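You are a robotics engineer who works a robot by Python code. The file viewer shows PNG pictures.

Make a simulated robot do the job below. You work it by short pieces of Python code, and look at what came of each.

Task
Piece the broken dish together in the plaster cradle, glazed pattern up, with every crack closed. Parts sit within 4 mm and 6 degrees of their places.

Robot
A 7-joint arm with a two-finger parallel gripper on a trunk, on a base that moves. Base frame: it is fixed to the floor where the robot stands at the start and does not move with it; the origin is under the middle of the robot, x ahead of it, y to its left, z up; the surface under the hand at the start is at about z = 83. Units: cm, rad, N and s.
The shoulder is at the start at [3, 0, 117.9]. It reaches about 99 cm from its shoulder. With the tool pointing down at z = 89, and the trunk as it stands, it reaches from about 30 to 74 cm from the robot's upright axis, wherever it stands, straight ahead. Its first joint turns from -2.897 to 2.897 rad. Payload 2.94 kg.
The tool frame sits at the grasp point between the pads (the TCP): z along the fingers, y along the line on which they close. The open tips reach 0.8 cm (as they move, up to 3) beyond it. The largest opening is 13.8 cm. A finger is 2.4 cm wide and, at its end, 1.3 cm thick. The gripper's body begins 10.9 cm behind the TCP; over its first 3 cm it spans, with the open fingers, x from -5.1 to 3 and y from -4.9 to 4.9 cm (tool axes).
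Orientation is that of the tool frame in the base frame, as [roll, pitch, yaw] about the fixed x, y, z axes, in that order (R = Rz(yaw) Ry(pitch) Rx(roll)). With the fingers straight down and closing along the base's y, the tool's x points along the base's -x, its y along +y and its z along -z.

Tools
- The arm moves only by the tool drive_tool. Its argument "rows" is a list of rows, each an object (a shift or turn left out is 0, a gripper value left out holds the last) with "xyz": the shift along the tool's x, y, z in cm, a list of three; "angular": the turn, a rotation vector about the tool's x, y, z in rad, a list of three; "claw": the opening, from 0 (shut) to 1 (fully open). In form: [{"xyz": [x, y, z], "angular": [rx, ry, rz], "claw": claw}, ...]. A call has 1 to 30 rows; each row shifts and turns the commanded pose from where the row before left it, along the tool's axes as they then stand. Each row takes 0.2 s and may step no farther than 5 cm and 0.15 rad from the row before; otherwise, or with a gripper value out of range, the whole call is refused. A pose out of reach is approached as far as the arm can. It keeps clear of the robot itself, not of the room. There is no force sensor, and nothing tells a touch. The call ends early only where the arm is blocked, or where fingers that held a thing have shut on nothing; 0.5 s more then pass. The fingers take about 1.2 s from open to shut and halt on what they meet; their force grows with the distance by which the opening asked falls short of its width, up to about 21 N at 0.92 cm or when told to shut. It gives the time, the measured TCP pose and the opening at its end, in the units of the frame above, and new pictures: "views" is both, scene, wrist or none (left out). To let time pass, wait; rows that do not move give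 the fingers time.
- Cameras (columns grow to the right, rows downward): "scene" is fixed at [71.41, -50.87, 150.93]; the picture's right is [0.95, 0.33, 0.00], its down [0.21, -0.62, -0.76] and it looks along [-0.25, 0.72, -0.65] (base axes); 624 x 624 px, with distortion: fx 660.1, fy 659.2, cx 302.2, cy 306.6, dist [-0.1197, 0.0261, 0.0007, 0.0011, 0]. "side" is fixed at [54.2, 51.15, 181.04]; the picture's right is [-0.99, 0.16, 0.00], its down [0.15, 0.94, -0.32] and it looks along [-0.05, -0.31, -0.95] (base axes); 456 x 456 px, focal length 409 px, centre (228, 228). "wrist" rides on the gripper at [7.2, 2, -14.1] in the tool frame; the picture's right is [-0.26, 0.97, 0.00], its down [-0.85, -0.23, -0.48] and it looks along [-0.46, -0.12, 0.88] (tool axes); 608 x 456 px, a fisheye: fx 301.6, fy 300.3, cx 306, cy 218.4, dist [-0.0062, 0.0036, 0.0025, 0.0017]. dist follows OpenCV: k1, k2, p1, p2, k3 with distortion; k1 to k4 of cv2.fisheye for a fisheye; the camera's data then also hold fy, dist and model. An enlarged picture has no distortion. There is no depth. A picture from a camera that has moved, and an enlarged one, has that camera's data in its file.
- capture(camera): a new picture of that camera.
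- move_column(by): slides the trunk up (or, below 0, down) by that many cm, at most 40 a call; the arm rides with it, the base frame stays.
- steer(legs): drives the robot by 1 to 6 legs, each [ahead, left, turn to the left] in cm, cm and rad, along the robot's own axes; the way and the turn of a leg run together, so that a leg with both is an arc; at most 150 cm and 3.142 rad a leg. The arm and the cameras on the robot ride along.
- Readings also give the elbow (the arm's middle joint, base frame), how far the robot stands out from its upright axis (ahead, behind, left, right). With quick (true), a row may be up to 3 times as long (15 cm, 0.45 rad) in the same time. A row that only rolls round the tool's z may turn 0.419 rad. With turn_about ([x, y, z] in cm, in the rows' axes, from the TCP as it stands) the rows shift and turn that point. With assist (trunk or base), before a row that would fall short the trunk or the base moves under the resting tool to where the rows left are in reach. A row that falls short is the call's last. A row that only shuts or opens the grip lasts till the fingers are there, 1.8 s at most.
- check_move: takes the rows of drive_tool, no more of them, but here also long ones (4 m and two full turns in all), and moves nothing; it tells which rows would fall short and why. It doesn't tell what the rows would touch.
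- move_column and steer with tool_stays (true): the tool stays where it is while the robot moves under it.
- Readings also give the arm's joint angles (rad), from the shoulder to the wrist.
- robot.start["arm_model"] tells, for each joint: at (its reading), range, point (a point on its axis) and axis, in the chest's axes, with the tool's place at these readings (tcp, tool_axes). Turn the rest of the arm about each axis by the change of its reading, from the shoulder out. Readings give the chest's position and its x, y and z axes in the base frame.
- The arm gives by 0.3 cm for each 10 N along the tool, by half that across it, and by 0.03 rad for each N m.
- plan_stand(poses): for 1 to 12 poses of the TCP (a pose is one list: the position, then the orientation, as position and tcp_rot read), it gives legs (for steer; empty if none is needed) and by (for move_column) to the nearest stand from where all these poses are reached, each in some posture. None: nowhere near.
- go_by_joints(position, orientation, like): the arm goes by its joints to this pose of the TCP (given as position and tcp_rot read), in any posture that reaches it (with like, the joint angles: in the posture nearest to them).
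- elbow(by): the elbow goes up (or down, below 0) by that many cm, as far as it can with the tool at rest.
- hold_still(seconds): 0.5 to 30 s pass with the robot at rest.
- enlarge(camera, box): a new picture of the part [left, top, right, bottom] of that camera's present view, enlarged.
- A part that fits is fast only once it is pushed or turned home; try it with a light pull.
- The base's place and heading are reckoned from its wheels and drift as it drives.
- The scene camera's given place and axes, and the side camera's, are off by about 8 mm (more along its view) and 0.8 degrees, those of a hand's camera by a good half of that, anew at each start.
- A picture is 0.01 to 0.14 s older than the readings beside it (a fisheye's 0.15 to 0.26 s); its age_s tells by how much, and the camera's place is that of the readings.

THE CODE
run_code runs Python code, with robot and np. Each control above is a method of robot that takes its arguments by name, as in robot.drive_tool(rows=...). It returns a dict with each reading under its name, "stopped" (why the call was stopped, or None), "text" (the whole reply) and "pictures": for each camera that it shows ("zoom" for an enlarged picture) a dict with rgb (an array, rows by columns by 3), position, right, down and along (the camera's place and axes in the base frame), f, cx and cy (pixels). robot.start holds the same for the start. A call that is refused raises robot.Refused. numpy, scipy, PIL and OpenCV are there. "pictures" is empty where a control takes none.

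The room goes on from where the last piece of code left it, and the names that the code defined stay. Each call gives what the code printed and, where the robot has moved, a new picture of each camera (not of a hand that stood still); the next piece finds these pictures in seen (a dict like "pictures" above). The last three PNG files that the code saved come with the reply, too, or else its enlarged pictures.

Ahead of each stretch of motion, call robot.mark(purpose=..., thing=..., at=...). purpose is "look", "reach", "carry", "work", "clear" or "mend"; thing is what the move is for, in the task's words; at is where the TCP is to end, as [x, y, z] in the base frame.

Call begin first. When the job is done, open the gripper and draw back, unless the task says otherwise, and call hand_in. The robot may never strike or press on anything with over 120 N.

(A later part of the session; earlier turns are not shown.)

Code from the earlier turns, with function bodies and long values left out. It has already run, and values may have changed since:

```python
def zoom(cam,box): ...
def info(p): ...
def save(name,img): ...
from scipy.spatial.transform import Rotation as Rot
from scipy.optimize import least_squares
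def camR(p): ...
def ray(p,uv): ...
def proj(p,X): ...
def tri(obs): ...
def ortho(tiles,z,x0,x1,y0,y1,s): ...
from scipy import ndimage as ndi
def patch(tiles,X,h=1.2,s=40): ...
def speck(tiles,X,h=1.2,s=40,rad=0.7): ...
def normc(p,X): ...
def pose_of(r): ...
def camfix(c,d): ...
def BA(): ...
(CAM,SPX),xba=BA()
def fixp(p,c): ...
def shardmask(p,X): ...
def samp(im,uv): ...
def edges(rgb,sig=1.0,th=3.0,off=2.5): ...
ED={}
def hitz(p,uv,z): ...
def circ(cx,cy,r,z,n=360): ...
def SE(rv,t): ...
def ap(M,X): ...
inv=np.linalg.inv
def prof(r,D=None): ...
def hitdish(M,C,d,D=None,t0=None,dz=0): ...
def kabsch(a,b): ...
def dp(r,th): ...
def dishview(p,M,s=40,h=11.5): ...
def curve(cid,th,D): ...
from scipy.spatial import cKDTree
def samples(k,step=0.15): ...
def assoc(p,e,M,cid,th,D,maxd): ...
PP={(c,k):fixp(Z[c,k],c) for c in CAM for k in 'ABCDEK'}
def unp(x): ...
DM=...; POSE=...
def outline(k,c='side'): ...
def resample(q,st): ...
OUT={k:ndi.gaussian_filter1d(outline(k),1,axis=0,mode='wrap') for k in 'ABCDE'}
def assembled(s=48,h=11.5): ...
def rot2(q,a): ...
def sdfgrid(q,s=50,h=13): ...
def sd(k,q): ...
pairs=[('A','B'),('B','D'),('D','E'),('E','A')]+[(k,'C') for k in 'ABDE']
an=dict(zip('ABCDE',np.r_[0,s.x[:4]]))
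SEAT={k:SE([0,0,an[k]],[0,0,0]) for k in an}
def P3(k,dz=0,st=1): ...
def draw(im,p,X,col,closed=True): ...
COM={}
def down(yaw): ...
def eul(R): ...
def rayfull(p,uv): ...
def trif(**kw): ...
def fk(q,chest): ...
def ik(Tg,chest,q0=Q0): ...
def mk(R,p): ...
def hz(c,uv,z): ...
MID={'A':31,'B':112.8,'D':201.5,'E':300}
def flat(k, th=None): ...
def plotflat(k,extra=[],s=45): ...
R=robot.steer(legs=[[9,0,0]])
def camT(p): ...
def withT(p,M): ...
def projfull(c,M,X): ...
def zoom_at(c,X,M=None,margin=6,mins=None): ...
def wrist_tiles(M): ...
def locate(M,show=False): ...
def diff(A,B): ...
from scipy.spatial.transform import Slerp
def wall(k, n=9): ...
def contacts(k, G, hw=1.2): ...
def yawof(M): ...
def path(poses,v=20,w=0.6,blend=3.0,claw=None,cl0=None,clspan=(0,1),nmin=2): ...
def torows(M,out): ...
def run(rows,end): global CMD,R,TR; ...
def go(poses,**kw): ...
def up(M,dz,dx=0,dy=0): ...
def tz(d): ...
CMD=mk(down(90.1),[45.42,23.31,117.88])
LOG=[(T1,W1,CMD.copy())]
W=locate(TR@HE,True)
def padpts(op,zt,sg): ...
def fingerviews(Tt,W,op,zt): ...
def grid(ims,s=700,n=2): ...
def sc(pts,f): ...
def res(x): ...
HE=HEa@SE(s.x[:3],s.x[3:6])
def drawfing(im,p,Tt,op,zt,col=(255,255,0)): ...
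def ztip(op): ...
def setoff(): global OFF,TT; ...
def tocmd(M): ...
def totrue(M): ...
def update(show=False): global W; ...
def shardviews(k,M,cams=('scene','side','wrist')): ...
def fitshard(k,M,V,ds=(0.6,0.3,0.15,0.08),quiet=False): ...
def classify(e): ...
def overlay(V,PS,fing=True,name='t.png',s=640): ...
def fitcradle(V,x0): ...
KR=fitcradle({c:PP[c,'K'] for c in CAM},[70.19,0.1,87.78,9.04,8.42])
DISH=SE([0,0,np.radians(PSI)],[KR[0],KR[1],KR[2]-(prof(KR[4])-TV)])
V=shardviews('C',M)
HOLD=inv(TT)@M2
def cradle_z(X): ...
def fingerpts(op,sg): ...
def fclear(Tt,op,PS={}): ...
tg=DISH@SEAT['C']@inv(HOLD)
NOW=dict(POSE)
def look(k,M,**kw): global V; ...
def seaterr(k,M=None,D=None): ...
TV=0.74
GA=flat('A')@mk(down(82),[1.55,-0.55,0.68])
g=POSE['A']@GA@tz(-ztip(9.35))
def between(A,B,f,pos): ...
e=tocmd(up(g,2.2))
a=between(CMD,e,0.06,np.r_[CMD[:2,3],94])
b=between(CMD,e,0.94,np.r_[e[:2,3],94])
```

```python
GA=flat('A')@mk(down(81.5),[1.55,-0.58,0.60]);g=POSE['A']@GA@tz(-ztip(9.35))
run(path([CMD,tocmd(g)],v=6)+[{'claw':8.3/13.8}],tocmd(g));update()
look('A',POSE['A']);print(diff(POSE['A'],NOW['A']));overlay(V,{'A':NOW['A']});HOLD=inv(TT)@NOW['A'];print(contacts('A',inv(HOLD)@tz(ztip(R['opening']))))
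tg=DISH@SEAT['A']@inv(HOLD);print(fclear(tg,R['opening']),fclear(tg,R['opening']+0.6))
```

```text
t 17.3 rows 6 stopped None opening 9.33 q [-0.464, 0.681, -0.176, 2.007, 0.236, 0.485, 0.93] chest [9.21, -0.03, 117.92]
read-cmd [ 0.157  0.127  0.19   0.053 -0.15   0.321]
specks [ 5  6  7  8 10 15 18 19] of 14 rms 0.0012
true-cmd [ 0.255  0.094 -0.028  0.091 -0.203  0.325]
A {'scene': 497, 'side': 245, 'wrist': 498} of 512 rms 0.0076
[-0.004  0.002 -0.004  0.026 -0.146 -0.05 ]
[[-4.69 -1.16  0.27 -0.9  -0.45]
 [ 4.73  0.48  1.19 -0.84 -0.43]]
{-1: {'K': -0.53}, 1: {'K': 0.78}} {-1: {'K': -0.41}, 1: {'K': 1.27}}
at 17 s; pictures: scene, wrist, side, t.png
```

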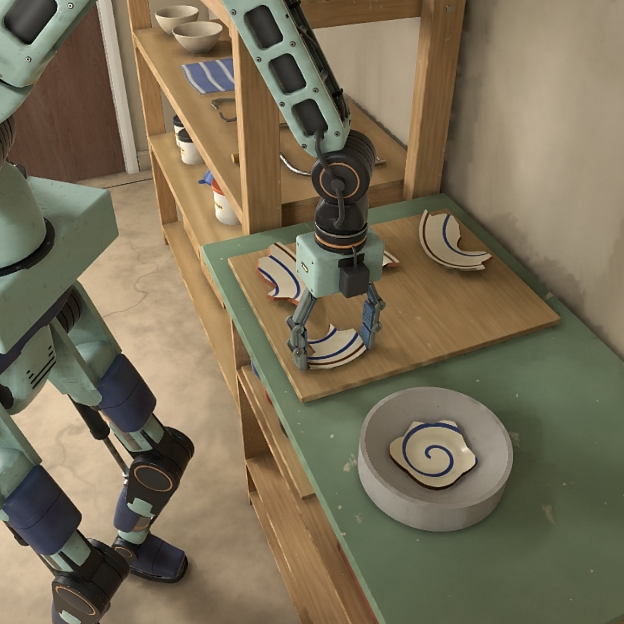

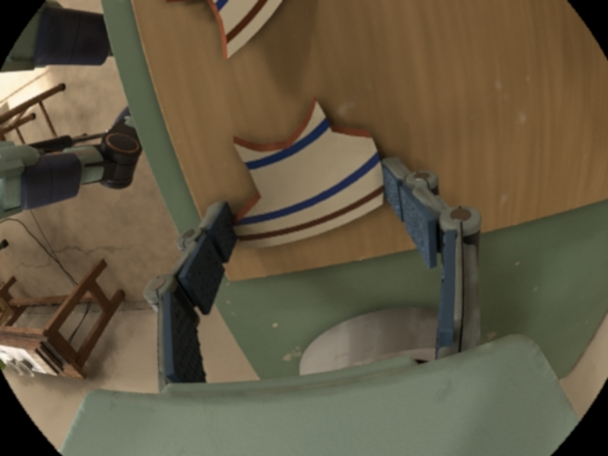

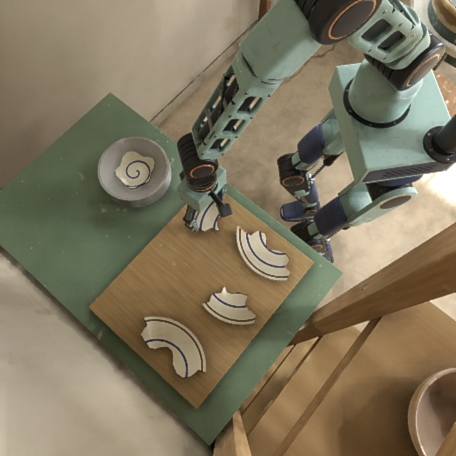

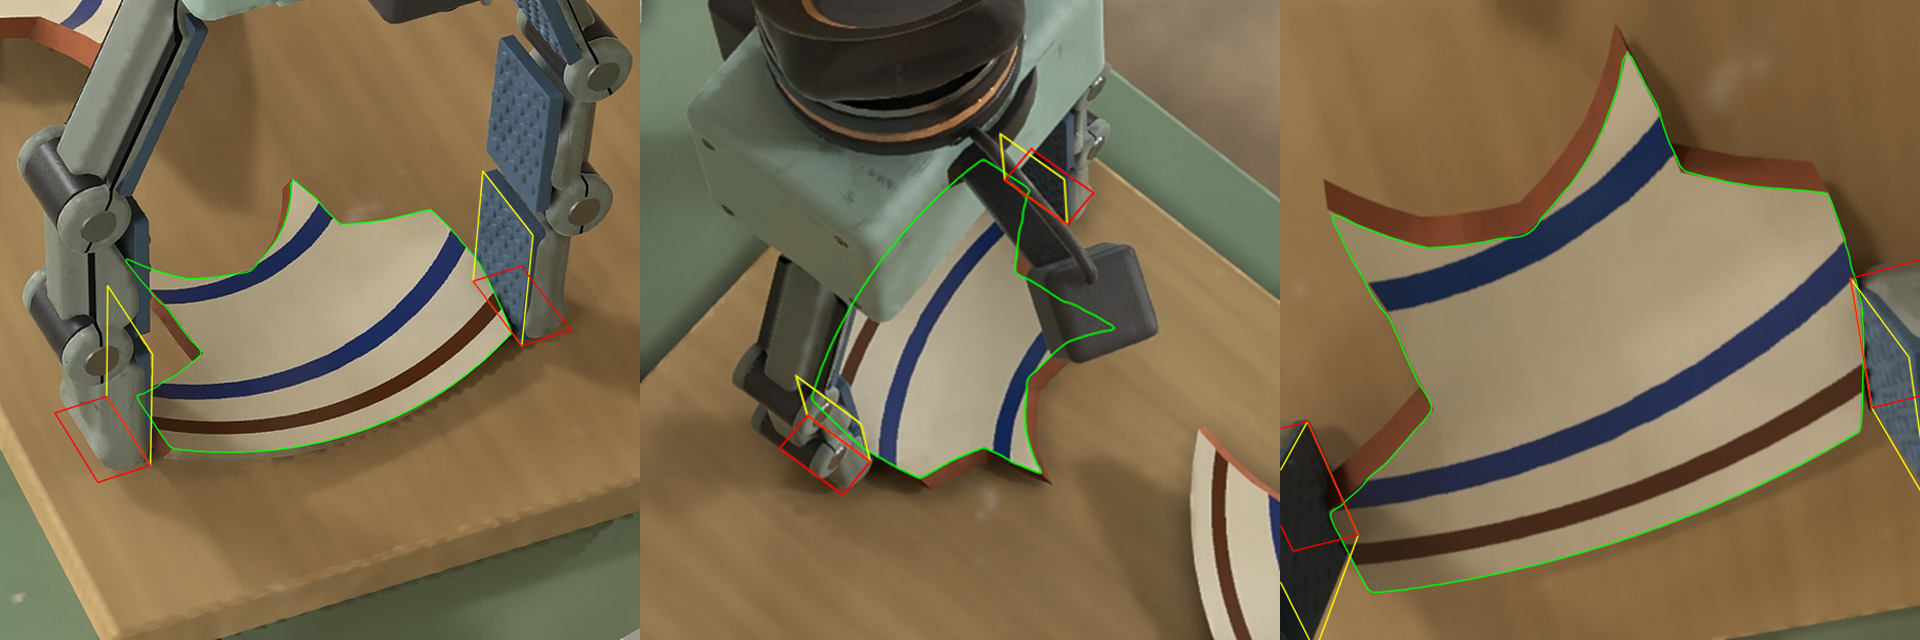

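```python
def rowposes(rows):
    M=CMD.copy();o=[]
    for r in rows: M=M@SE(r.get('angular',[0,0,0]),r.get('xyz',[0,0,0]));o.append(M)
    return o
def pathclear(k,rows,H):
    o=[]
    for M in rowposes(rows):
        X=ap(totrue(M)@H,P3(k,-TV,4));d=X[:,2]-np.maximum(cradle_z(X),84.02)
        for j,N in NOW.items():
            if j==k: continue
            Y=ap(inv(N),X);m=sd(j,Y)<0.3
            if m.any(): d=np.r_[d,np.abs(Y[m,2]-prof(np.hypot(Y[m,0],Y[m,1])))]
        o.append(d.min())
    return np.round(o,1)
print(tg)
e=tocmd(up(tg,1.5));a=between(CMD,e,0.05,np.r_[CMD[:2,3],95]);b=between(CMD,e,1,np.r_[e[:2,3],95.5])
rows=path([CMD,a,b,e],v=14,w=0.5,blend=2.5);cl=pathclear('A',rows,HOLD);print(cl);ck=robot.check_move(rows=rows)['text'];print(ck)
assert cl[3:].min()>0.5 and 'every row' in ck
robot.mark(purpose='carry',thing='the small rim shard of the dish',at=up(tg,0.4)[:3,3].tolist())
run(rows,e);update()
M=TT@HOLD;look('A',M);print('slip',diff(M,NOW['A']));HOLD=inv(TT)@NOW['A'];seaterr('A',up(NOW['A'],-1.5));overlay(V,{k:NOW[k] for k in 'AC'})
```

```text
[[-0.091  0.985  0.143 71.651]
 [ 0.858  0.151 -0.491 -7.15 ]
 [-0.506  0.078 -0.859 90.367]
 [ 0.     0.     0.     1.   ]]
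[0.7 2.4 5.  7.2 7.9 7.8 7.6 5.  4.7 3.4 3.5 4.5 4.6 4.6 3.  1.4 0.8]
every row is in reach
t 21.1 rows 17 stopped None opening 9.33 q [-0.555, 0.997, -0.686, 1.529, 0.047, 0.67, 1.567] chest [9.23, -0.04, 117.92]
read-cmd [ 0.065  0.024 -0.125  0.257 -0.036  0.069]
specks [ 7 13 14 20 22] of 7 rms 0.0006
true-cmd [ 0.2   -0.005  0.012  0.203 -0.001  0.083]
A {'scene': 424, 'side': 55, 'wrist': 457} of 512 rms 0.0140
slip [ 0.029 -0.064 -0.061 -0.081  0.068 -1.08 ]
A com off (out,ccw,up) [ 0.11 -0.22 -0.09] turn [-0.89  0.11 -1.01] max point 0.35
at 21 s; pictures: scene, wrist, side, t.png
```

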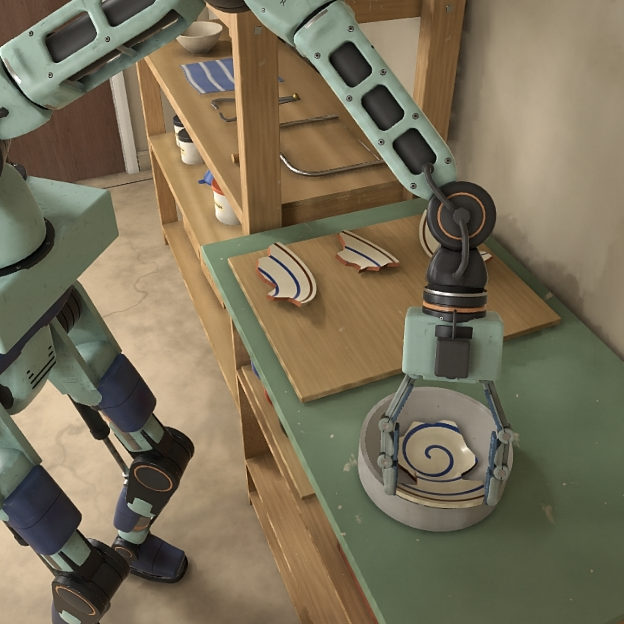

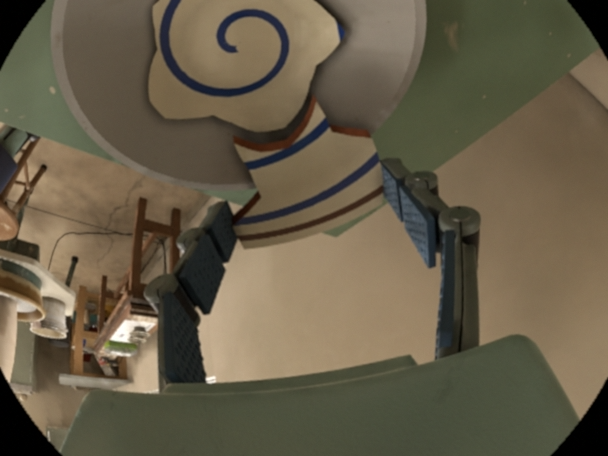

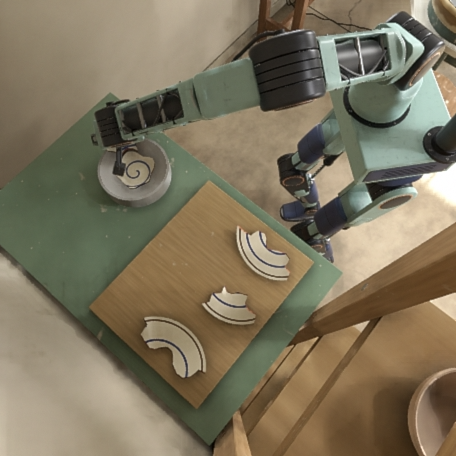

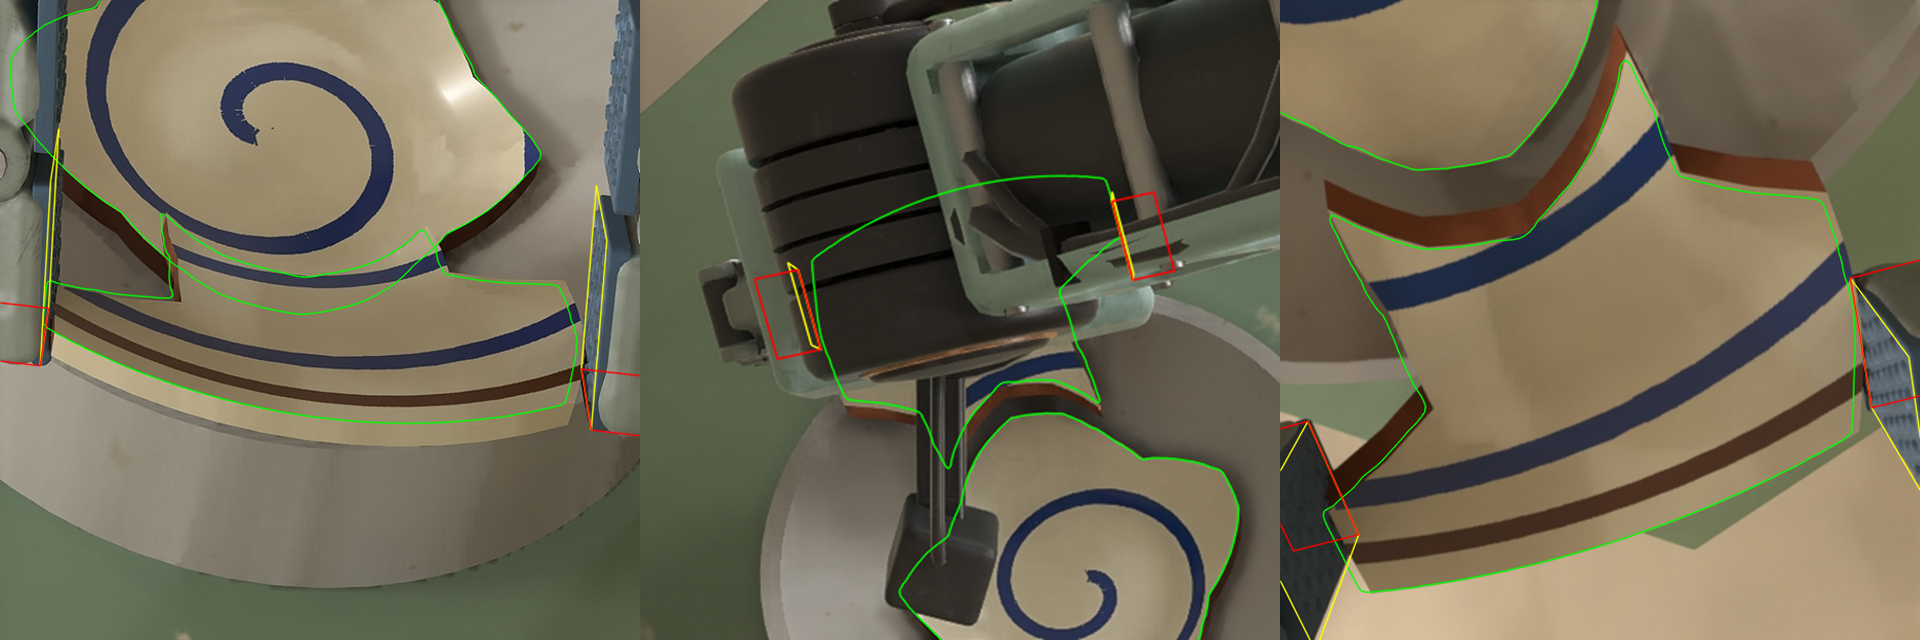

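```python
def outl(k,st=2):
    q=OUT[k];t=np.roll(q,-3,0)-np.roll(q,3,0);t/=np.linalg.norm(t,axis=1,keepdims=True);n=np.c_[t[:,1],-t[:,0]]
    if np.mean(sd(k,q+0.1*n))<0: n=-n
    r=np.hypot(*q.T);th=np.arctan2(q[:,1],q[:,0]);db=np.abs((r-DM['r0']+DM['pitch']*th/2/np.pi+DM['pitch']/2)%DM['pitch']-DM['pitch']/2)
    ok=(r<10.4)&~((r>9.5)&(r<10.2))&((db>0.4)|(r>9.3));idx=np.nonzero(ok)[0][::st]
    return idx,q[idx],t[idx],n[idx]
def lift(q): return np.c_[q,prof(np.hypot(*q.T))]
def assoc_out(k,p,e,M,maxd,st=2):
    idx,q,t,n=outl(k,st);X=lift(q);Wd=ap(M,X);uv=proj(p,Wd);tt=proj(p,ap(M,lift(q+0.01*t)))-uv;tt/=np.linalg.norm(tt,axis=1,keepdims=True)
    nn=np.c_[-tt[:,1],tt[:,0]];gain=((proj(p,ap(M,lift(q+0.01*n)))-uv)*nn).sum(1)/0.01;nn*=np.sign(gain)[:,None];gain=np.abs(gain)
    s_=((Wd-p['position'])@p['along'])/p['f'];ei=np.nonzero(e['cl']>=2)[0]
    if len(ei)<30: return idx[:0],X[:0],uv[:0],uv[:0],gain[:0]
    d,j=cKDTree(e['uv'][ei]).query(uv,k=30);j=ei[j];good=(np.einsum('ikc,ic->ik',e['n'][j],-nn)>0.92)&(d*s_[:,None]<maxd)
    ok=good.any(1);tg=e['uv'][j[np.arange(len(j)),good.argmax(1)]]
    return idx[ok],X[ok],tg[ok],nn[ok]*s_[ok,None],(gain*s_)[ok]
for k in 'ABCDE':
    for it in range(2):
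        num=np.zeros(len(OUT[k]));den=num.copy()
        for c in CAM:
            idx,X,tg_,n,gn=assoc_out(k,PP[c,k],classify(ED[c,k]),POSE[k],0.12,1);r=((tg_-proj(PP[c,k],ap(POSE[k],X)))*n).sum(1);num[idx]+=r*gn;den[idx]+=gn**2
        d=ndi.gaussian_filter1d(num,2,mode='wrap')+0.1*ndi.gaussian_filter1d(num,10,mode='wrap');d/=ndi.gaussian_filter1d(den,2,mode='wrap')+0.1*ndi.gaussian_filter1d(den,10,mode='wrap')+0.005
        q=OUT[k];t=np.roll(q,-3,0)-np.roll(q,3,0);t/=np.linalg.norm(t,axis=1,keepdims=True);n=np.c_[t[:,1],-t[:,0]]
        if np.mean(sd(k,q+0.1*n))<0: n=-n
        d[np.hypot(*q.T)>10.5]=0;OUT[k]=q+n*d[:,None];print(k,d.mean().round(3),d.std().round(3))
SDF={k:sdfgrid(OUT[k]) for k in OUT}
sel={(a,b):OUT[a][sd(b,rot2(OUT[a],an[a]-an[b]))<0.2] for a,b in pairs}
def res(x):
    A_=dict(zip('ABCDE',np.r_[0,x[:4]]));return np.concatenate([sd(b,rot2(sel[a,b],A_[a]-A_[b]))-x[4] for a,b in pairs])
s=least_squares(res,[an[k] for k in 'BCDE']+[0.08],loss='soft_l1',f_scale=0.02);print(np.degrees(s.x[:4]),s.x[4],np.sqrt(np.mean(s.fun**2)))
an=dict(zip('ABCDE',np.r_[0,s.x[:4]]));SEAT={k:SE([0,0,an[k]],[0,0,0]) for k in an}
def fitshard(k,M,V,ds=(0.6,0.3,0.15,0.08),quiet=False):
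    E={c:classify(edges(p['rgb'],th=2.0,off=3)) for c,p in V.items()}
    for maxd in ds:
        A={}
        for c in V:
            a=assoc(V[c],E[c],M,*samples(k,0.1),DM,maxd);b=assoc_out(k,V[c],E[c],M,maxd);A[c]=(np.vstack([curve(a[0],a[1],DM),b[1]]),np.vstack([a[2],b[2]]),np.vstack([a[3],b[3]]))
        def res(x):
            N=M@SE(x[:3],x[3:]);return np.concatenate([((proj(V[c],ap(N,a[0]))-a[1])*a[2]).sum(1) for c,a in A.items() if len(a[0])]+[x*0.01])
        s=least_squares(res,np.zeros(6),loss='soft_l1',f_scale=0.015);M=M@SE(s.x[:3],s.x[3:])
    if not quiet: print(k,{c:len(a[0]) for c,a in A.items()},'of',len(samples(k,0.1)[0])+len(outl(k)[0]),'rms %.4f'%np.sqrt(np.mean(s.fun**2)))
    return M
look('C',NOW['C']);seaterr('C')
DISH[:3,:3]=Rot.from_rotvec([0,0,np.radians(diff(DISH@SEAT['C'],NOW['C'])[5])]).as_matrix()@DISH[:3,:3]
look('A',M);print('slip',diff(M,NOW['A']));HOLD=inv(TT)@NOW['A'];seaterr('A',up(NOW['A'],-1.5));overlay(V,{k:NOW[k] for k in 'AC'})
tg=DISH@SEAT['A']@inv(HOLD);print(fclear(tg,R['opening']),fclear(tg,R['opening']+0.6))
for Tr,Wk,Cm in LOG: print(diff(Tr,Wk@inv(HE)),diff(Cm,Wk@inv(HE)))
```

```text
A 0.001 0.01
A -0.0 0.001
B 0.005 0.008
B 0.0 0.001
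C -0.001 0.02
C 0.0 0.001
D 0.009 0.014
D 0.0 0.001
E 0.007 0.009
E 0.0 0.001
[-0.333 -2.41  -0.047 -0.325] 0.06821489818907056 0.02684248386572637
C {'scene': 479, 'side': 553, 'wrist': 534} of 627 rms 0.0166
C com off (out,ccw,up) [ 0.    0.01 -0.03] turn [ 0.24 -0.14 -0.11] max point 0.06
A {'scene': 543, 'side': 114, 'wrist': 587} of 646 rms 0.0198
slip [ 0.025 -0.057 -0.057 -0.035  0.062  0.043]
A com off (out,ccw,up) [ 0.11 -0.06 -0.09] turn [-0.25  0.15  0.05] max point 0.16
{-1: {'K': -0.49}, 1: {'K': 0.58}} {-1: {'K': -0.37}, 1: {'K': 0.99}}
[ 0.045  0.217  0.089  0.046 -0.062 -0.035] [ 0.065  0.207  0.099  0.012 -0.005  0.185]
[ 0.229  0.278 -0.1   -0.1    0.125  0.294] [ 0.259  0.13  -0.022 -0.143  0.237  0.311]
[ 0.205  0.063 -0.032  0.048 -0.051  0.206] [ 0.235  0.206  0.032 -0.096 -0.101  0.132]
[ 0.304  0.179 -0.134 -0.104  0.077  0.054] [ 0.291  0.167 -0.025 -0.298 -0.012  0.052]
[ 0.19   0.179 -0.008 -0.098  0.034  0.226] [ 0.318  0.116 -0.019  0.063  0.245  0.212]
[ 0.226  0.036  0.119 -0.098 -0.013  0.473] [ 0.316  0.097  0.225 -0.158 -0.12   0.425]
[ 0.098 -0.033 -0.218  0.038 -0.053  0.004] [ 0.255  0.094 -0.028  0.091 -0.203  0.325]
[ 0.135 -0.029  0.136 -0.054  0.034  0.014] [ 0.2   -0.005  0.012  0.203 -0.001  0.083]
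at 21 s; pictures: t.png
```

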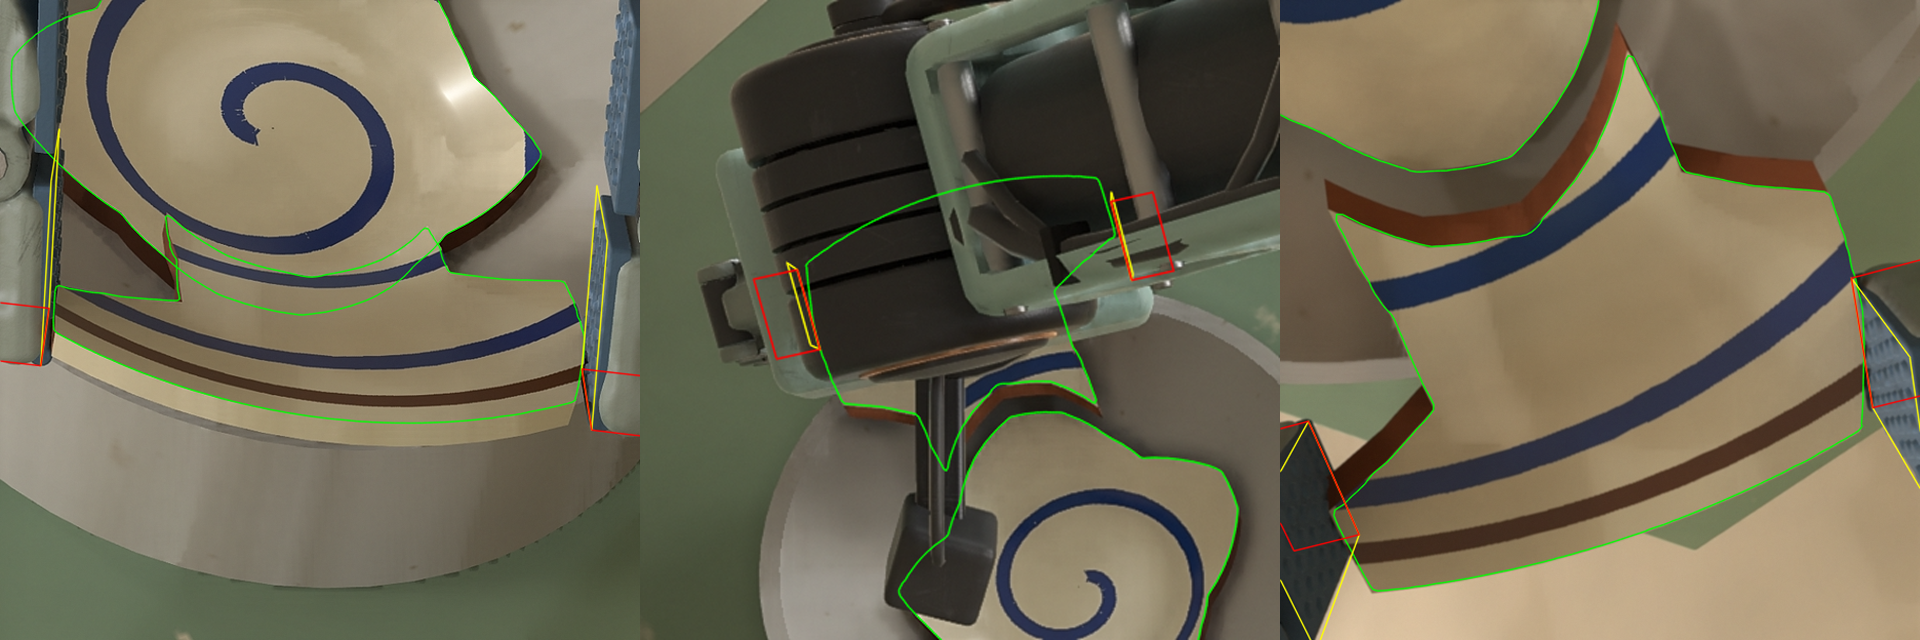

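```python
def outdir(k): a=np.radians(MID[k]);return DISH[:3,:3]@[np.cos(a),np.sin(a),0]
def shift(M,v): N=M.copy();N[:3,3]+=v;return N
def gaps(k,M,others):
    o={}
    for j in others:
        Y=ap(inv(NOW[j])@M,P3(k,-TV));d=sd(j,Y)
        if d.min()<1: o[j]=round(float(d.min()),2)
    return o
e=tocmd(shift(up(tg,0.45),0.03*outdir('A')));go([e],v=4);update()
look('A',TT@HOLD);seaterr('A',up(NOW['A'],-0.45));print(gaps('A',NOW['A'],'C'),fclear(TT,R['opening']));overlay(V,{k:NOW[k] for k in 'AC'})
```

```text
t 22.3 rows 4 stopped None opening 9.33 q [-0.56, 1.019, -0.686, 1.522, 0.049, 0.661, 1.581] chest [9.22, -0.04, 117.92]
read-cmd [ 0.202 -0.016  0.121 -0.236  0.17  -0.02 ]
specks [ 7 13 14 17 20 22] of 8 rms 0.0014
true-cmd [ 0.303 -0.007  0.045 -0.191  0.125  0.061]
A {'scene': 546, 'side': 90, 'wrist': 591} of 646 rms 0.0091
A com off (out,ccw,up) [0.05 0.08 0.07] turn [-0.16 -0.28  0.07] max point 0.14
{'C': -0.02} {-1: {'K': 0.02}, 1: {'K': 1.31}}
at 22 s; pictures: scene, wrist, side, t.png
```

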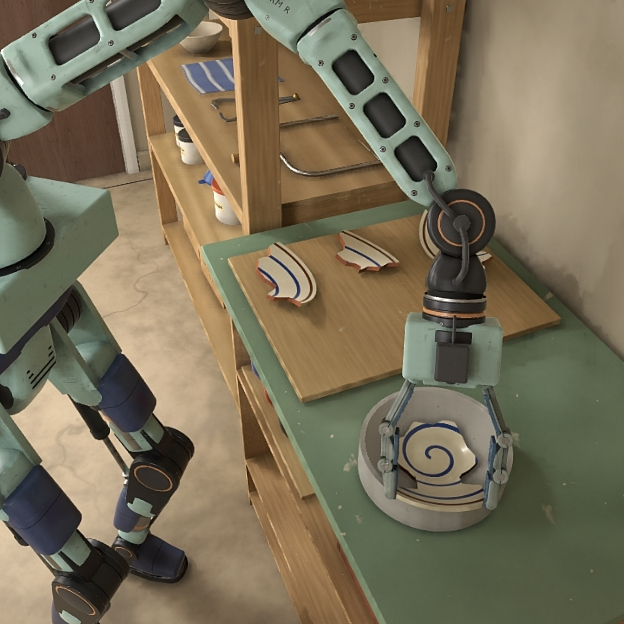

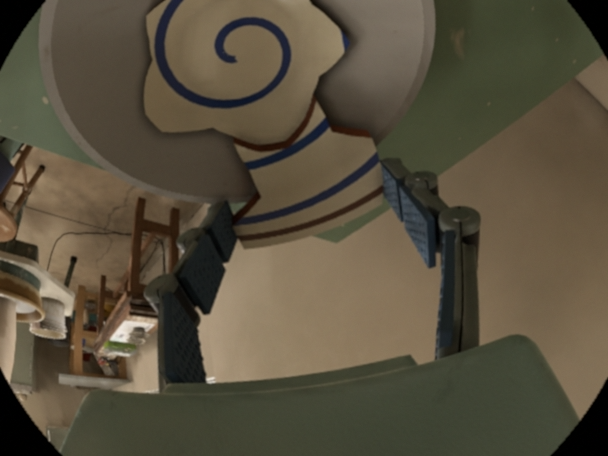

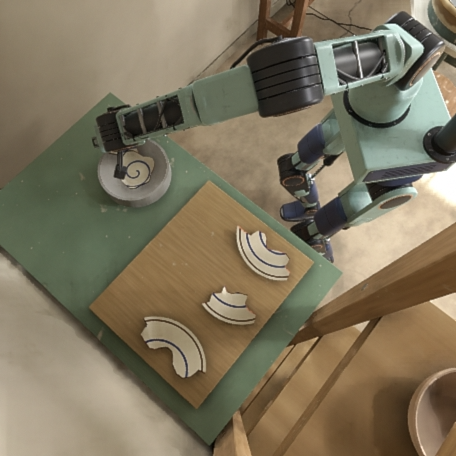

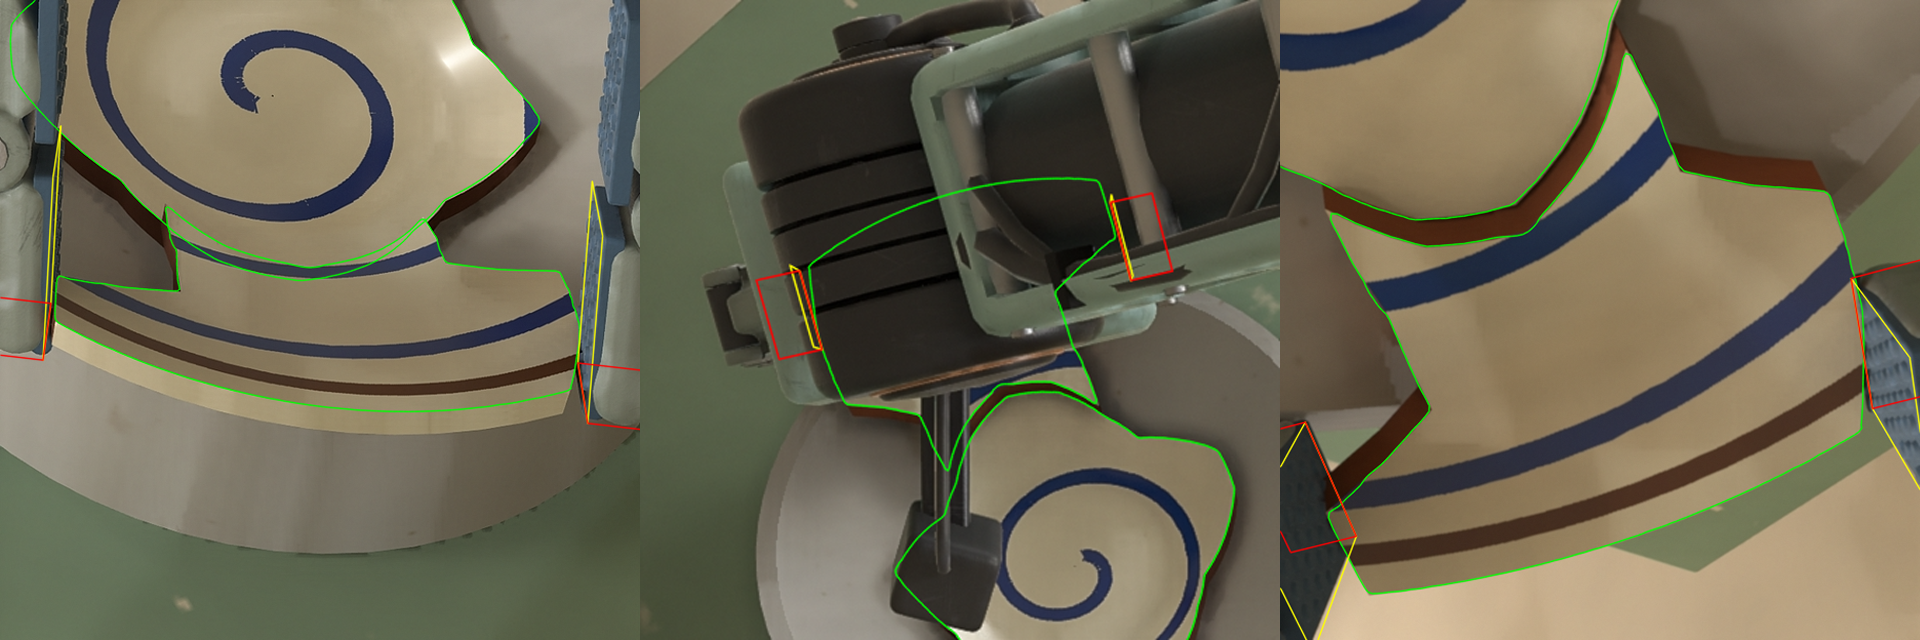

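```python
robot.mark(purpose='clear',thing='the small rim shard of the dish',at=CMD[:3,3].tolist())
run([{'claw':10.1/13.8}],CMD);update()
look('A',DISH@SEAT['A']);seaterr('A');VA=V;look('C',NOW['C']);seaterr('C');print(gaps('A',NOW['A'],'C'));overlay(VA,{k:NOW[k] for k in 'AC'})
```

```text
t 22.9 rows 1 stopped None opening 10.1 q [-0.56, 1.019, -0.686, 1.524, 0.049, 0.66, 1.581] chest [9.22, -0.03, 117.92]
read-cmd [ 0.202 -0.016  0.131 -0.112  0.084 -0.191]
specks [ 7 13 14 17 20 21 22] of 8 rms 0.0029
true-cmd [ 0.298  0.002  0.059 -0.153  0.088  0.08 ]
A {'scene': 523, 'side': 112, 'wrist': 564} of 646 rms 0.0080
A com off (out,ccw,up) [-0.13  0.06 -0.03] turn [ 0.19 -0.03  0.39] max point 0.17
C {'scene': 502, 'side': 490, 'wrist': 486} of 627 rms 0.0170
C com off (out,ccw,up) [-0.01  0.01 -0.03] turn [ 0.23 -0.09  0.17] max point 0.05
{'C': -0.04}
at 23 s; pictures: scene, wrist, side, t.png
```

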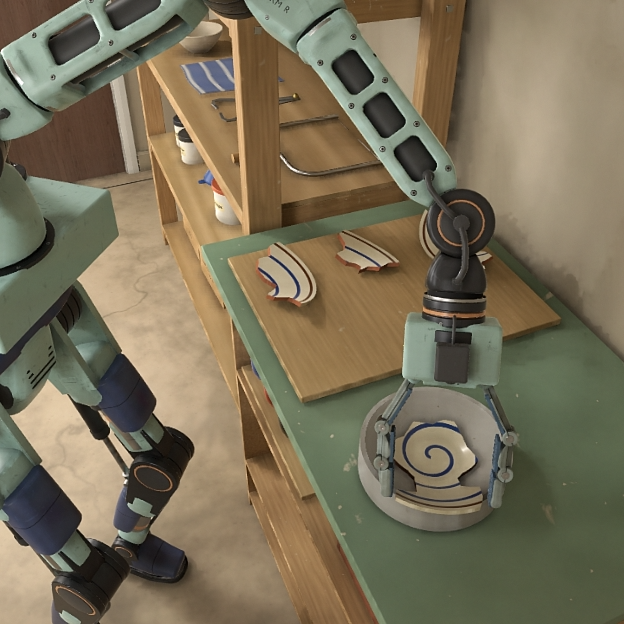

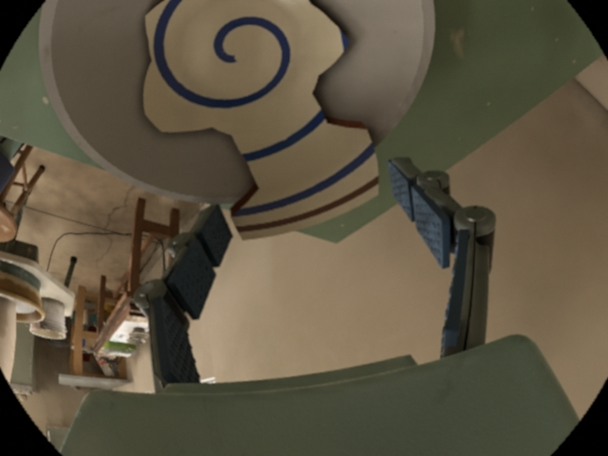

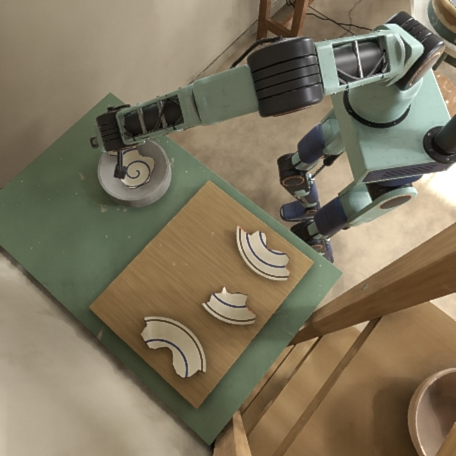

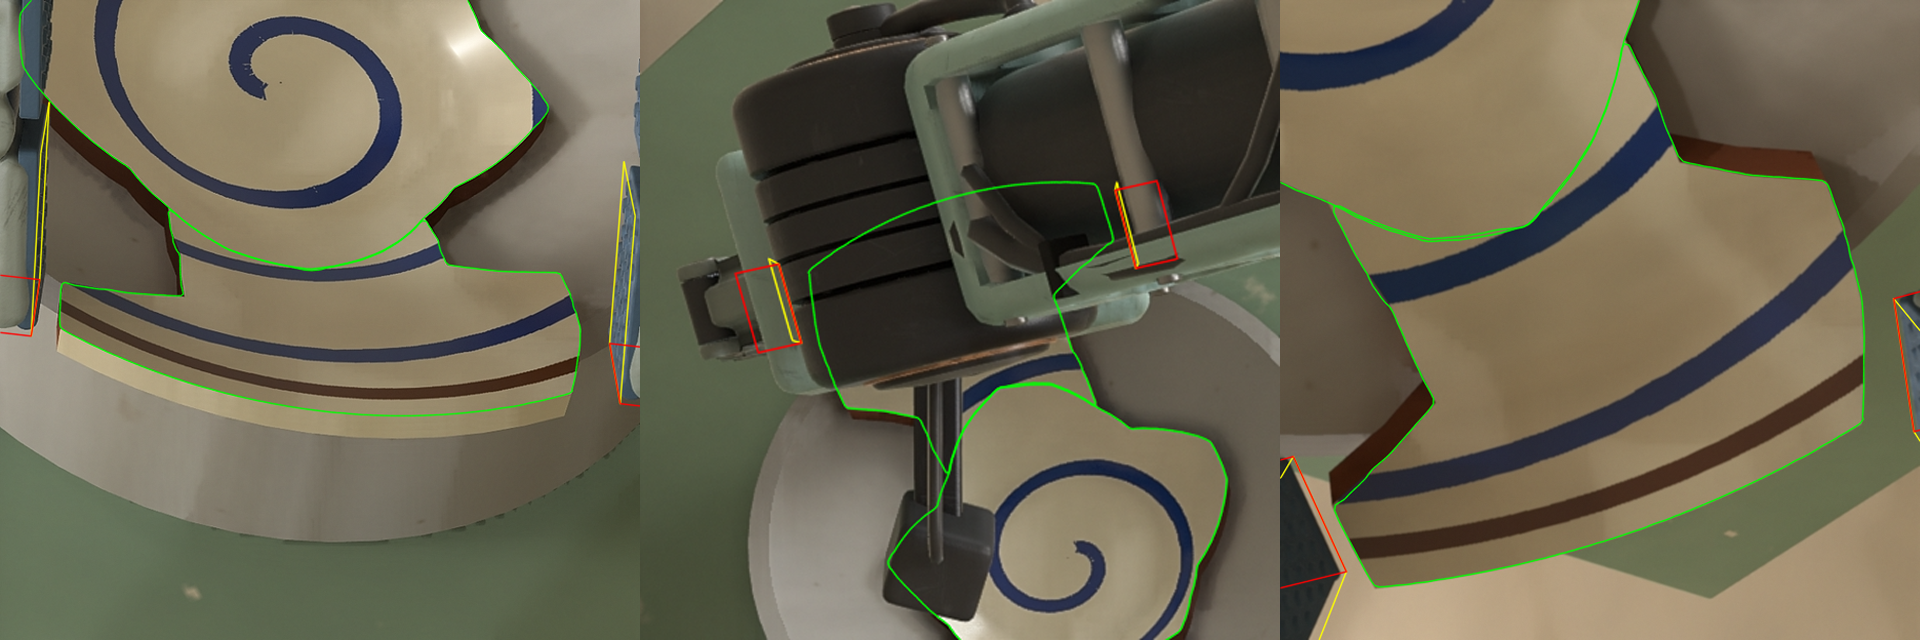

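```python
def simarm(rows,q=None):
    q=np.array(R['joint angles'] if q is None else q);ch=np.array(R['chest position']);o=[]
    for M in rowposes(rows):
        q,_=ik(M,ch,q);o.append(np.r_[q,fk(q,ch)[1][3]])
    return np.array(o)
for yaw in (88,90,91.5):
  for x in (-0.6,-0.45,-0.3):
    G=flat('D')@mk(down(yaw),[x,0.65,1.0]);c=contacts('D',G);op=c[1,0]-c[0,0];print(yaw,x,c.tolist(),ap(inv(G),COM['D']).round(2),fclear(DISH@SEAT['D']@G@tz(-ztip(op)),op))
GD=flat('D')@mk(down(90),[-0.5,0.65,0.98]);g=POSE['D']@GD@tz(-ztip(11.1));print(g,yawof(g))
e=tocmd(up(g,2.2));a0=CMD@tz(-2.5);a=between(CMD,e,0.06,np.r_[a0[:2,3]+[-0.5,2],96]);b=between(CMD,e,0.95,np.r_[e[:2,3],96])
rows=path([CMD,a0,a,b,e],v=16,w=0.7,blend=2.0,claw=12.3/13.8,clspan=(0.3,1));print(len(rows),robot.check_move(rows=rows)['text']);print(R['elbow']);print(simarm(rows)[::3].round(2))
```

```text
88 -0.6 [[-5.59, -0.85, 0.4, -0.54, -0.0], [5.69, -1.2, -0.98, -0.58, -0.16]] [-1.1  -0.53  0.44] {-1: {'K': -0.61}, 1: {'K': -0.52}}
88 -0.45 [[-5.6, -0.7, 0.55, -0.54, -0.0], [5.7, -1.19, -0.93, -0.73, -0.15]] [-0.95 -0.54  0.44] {-1: {'K': -0.58}, 1: {'K': -0.44}}
88 -0.3 [[-5.6, -0.55, 0.7, -0.54, -0.0], [5.72, -1.19, -0.9, -0.72, -0.14]] [-0.8  -0.54  0.44] {-1: {'K': -0.56}, 1: {'K': -0.37}}
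90 -0.6 [[-5.59, -1.06, 0.59, -0.54, -0.0], [5.62, -1.19, -0.95, -0.59, -0.18]] [-1.08 -0.57  0.44] {-1: {'K': -0.57}, 1: {'K': -0.62}}
90 -0.45 [[-5.59, -0.91, 0.74, -0.54, -0.0], [5.64, -1.19, -0.92, -0.58, -0.17]] [-0.93 -0.57  0.44] {-1: {'K': -0.54}, 1: {'K': -0.55}}
90 -0.3 [[-5.59, -1.2, 0.89, -0.54, -0.0], [5.65, -1.19, -0.88, -0.65, -0.16]] [-0.78 -0.57  0.44] {-1: {'K': -0.47}, 1: {'K': -0.47}}
91.5 -0.6 [[-5.6, -1.17, 0.64, -0.54, -0.0], [5.56, -1.2, -0.94, -0.52, -0.19]] [-1.07 -0.6   0.44] {-1: {'K': -0.53}, 1: {'K': -0.71}}
91.5 -0.45 [[-5.59, -1.17, 0.79, -0.54, -0.0], [5.59, -1.2, -0.89, -0.59, -0.18]] [-0.92 -0.6   0.44] {-1: {'K': -0.45}, 1: {'K': -0.63}}
91.5 -0.3 [[-5.87, -1.19, -1.19, -0.04, -0.04], [5.61, -1.2, -0.86, -0.66, -0.17]] [-0.77 -0.59  0.44] {-1: {'K': -0.38}, 1: {'K': -0.56}}
[[-0.484 -0.875 -0.005 50.3  ]
 [-0.875  0.484  0.009 37.603]
 [-0.005  0.008 -1.    87.014]
 [ 0.     0.     0.     1.   ]] 151.02274457842063
23 every row is in reach
[40.33, 15.08, 134.89]
[[ -0.57   1.    -0.69   1.54   0.05   0.66   1.58  40.05  15.4  135.1 ]
 [ -0.66   0.83  -0.66   1.67  -0.05   0.65   1.41  35.87  15.82 140.22]
 [ -0.74   0.7   -0.55   1.82  -0.15   0.56   1.2   32.16  15.82 143.59]
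 [ -0.76   0.6   -0.4    1.9   -0.22   0.54   0.96  29.81  14.87 145.79]
 [ -0.73   0.56  -0.22   1.9   -0.23   0.57   0.68  28.98  13.96 146.76]
 [ -0.68   0.57  -0.02   1.84  -0.21   0.65   0.37  29.51  13.86 146.49]
 [ -0.65   0.64   0.16   1.71  -0.19   0.77   0.06  31.1   14.97 144.87]
 [ -0.62   0.79   0.22   1.65  -0.22   0.72  -0.1   34.42  16.75 141.02]]
at 23 s; pictures: scene, wrist, side
```

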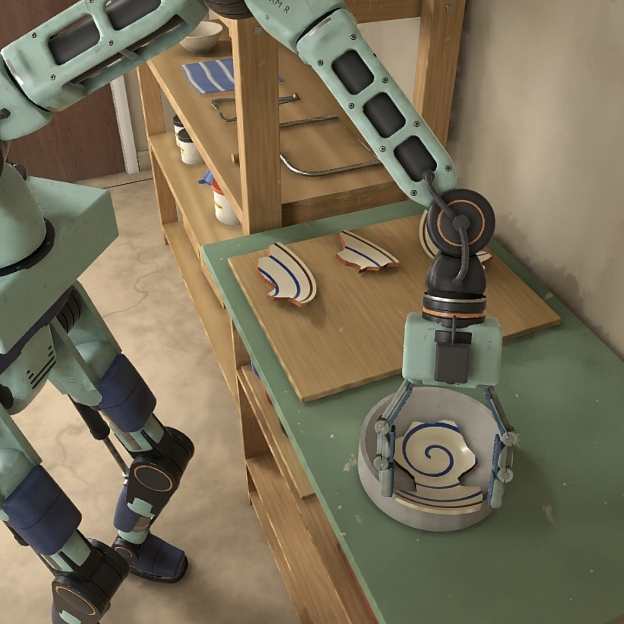

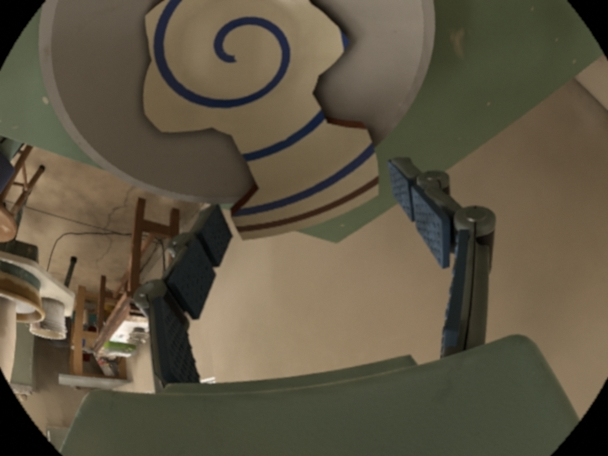

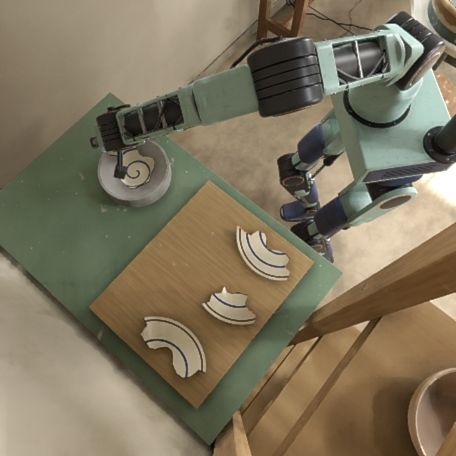

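```python
def locate(M,ks=(),show=False):
    tiles,ids=wrist_tiles(M);M0=M.copy();SV={}
    for k in ks:
        uv=projfull('wrist',M,ap(NOW[k],P3(k,0,10)));ok=(uv[:,0]>10)&(uv[:,0]<598)&(uv[:,1]>0)&(uv[:,1]<340)
        if ok.mean()>0.5: p=zoom_at('wrist',ap(NOW[k],P3(k,0,10))[ok],M,margin=10);SV[k]=(p,classify(edges(p['rgb'],th=2.0,off=3)))
    for rad,md in ((0.6,0.5),(0.3,0.25),(0.2,0.12),(0.15,0.08)):
        tl=[withT(t,M) for t in tiles];ob={}
        for i in ids:
            Y,im,pk=speck(tl,SPX[i],rad=rad)
            if Y is not None: ob[i]=normc(tl[0],Y)[0]
        I=np.array(list(ob),int);O=np.array(list(ob.values())).reshape(-1,2);A={}
        for k,(p,E) in SV.items():
            q=withT(p,M);a=assoc(q,E,NOW[k],*samples(k,0.1),DM,md);b=assoc_out(k,q,E,NOW[k],md);A[k]=(ap(NOW[k],np.vstack([curve(a[0],a[1],DM),b[1]])),np.vstack([a[2],b[2]]),np.vstack([a[3],b[3]]))
        def res(x,k):
            N=M@SE(x[:3],x[3:]);q=ap(inv(N),SPX[I[k]]);d=diff(M0,N)
            return np.concatenate([((q[:,:2]/q[:,2:]-O[k])*q[:,2:]**2/np.linalg.norm(q,axis=1)[:,None]).ravel()]+[0.003*np.arcsinh(((proj(withT(SV[j][0],N),a[0])-a[1])*a[2]).sum(1)/0.015) for j,a in A.items() if len(a[0])]+[d*0.015])
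        k=np.ones(len(I),bool);s=least_squares(res,np.zeros(6),loss='soft_l1',f_scale=0.005,args=(k,));s=least_squares(res,s.x,loss='cauchy',f_scale=0.01,args=(k,))
        k=np.linalg.norm(s.fun[:2*len(I)].reshape(-1,2),axis=1)<0.03
        s=least_squares(res,s.x,args=(k,));M=M@SE(s.x[:3],s.x[3:])
    print('specks',I[k],'rms %.4f'%np.sqrt(np.mean(s.fun[:max(1,2*k.sum())]**2)),{j:len(a[0]) for j,a in A.items()})
    return M
def update(ks=''):
    global W
    W=locate(totrue(CMD)@HE,ks);LOG.append((TR,W,CMD.copy()));setoff()
robot.mark(purpose='reach',thing='the middle-sized rim shard of the dish',at=g[:3,3].tolist())
run(rows,e);update('BDE')
look('D',POSE['D']);print(diff(POSE['D'],NOW['D']));overlay(V,{'D':NOW['D']})
```

```text
t 27.9 rows 23 stopped None opening 12.33 q [-0.613, 0.806, 0.223, 1.637, -0.227, 0.717, -0.12] chest [9.22, -0.03, 117.92]
read-cmd [0.118 0.309 0.034 0.146 0.067 0.001]
specks [3 4 5] rms 0.0020 {'D': 656}
true-cmd [0.213 0.51  0.117 0.076 0.053 0.125]
D {'scene': 569, 'side': 346, 'wrist': 656} of 656 rms 0.0060
[ 0.006 -0.001 -0.     0.008  0.023  0.017]
at 28 s; pictures: scene, wrist, side, t.png
```

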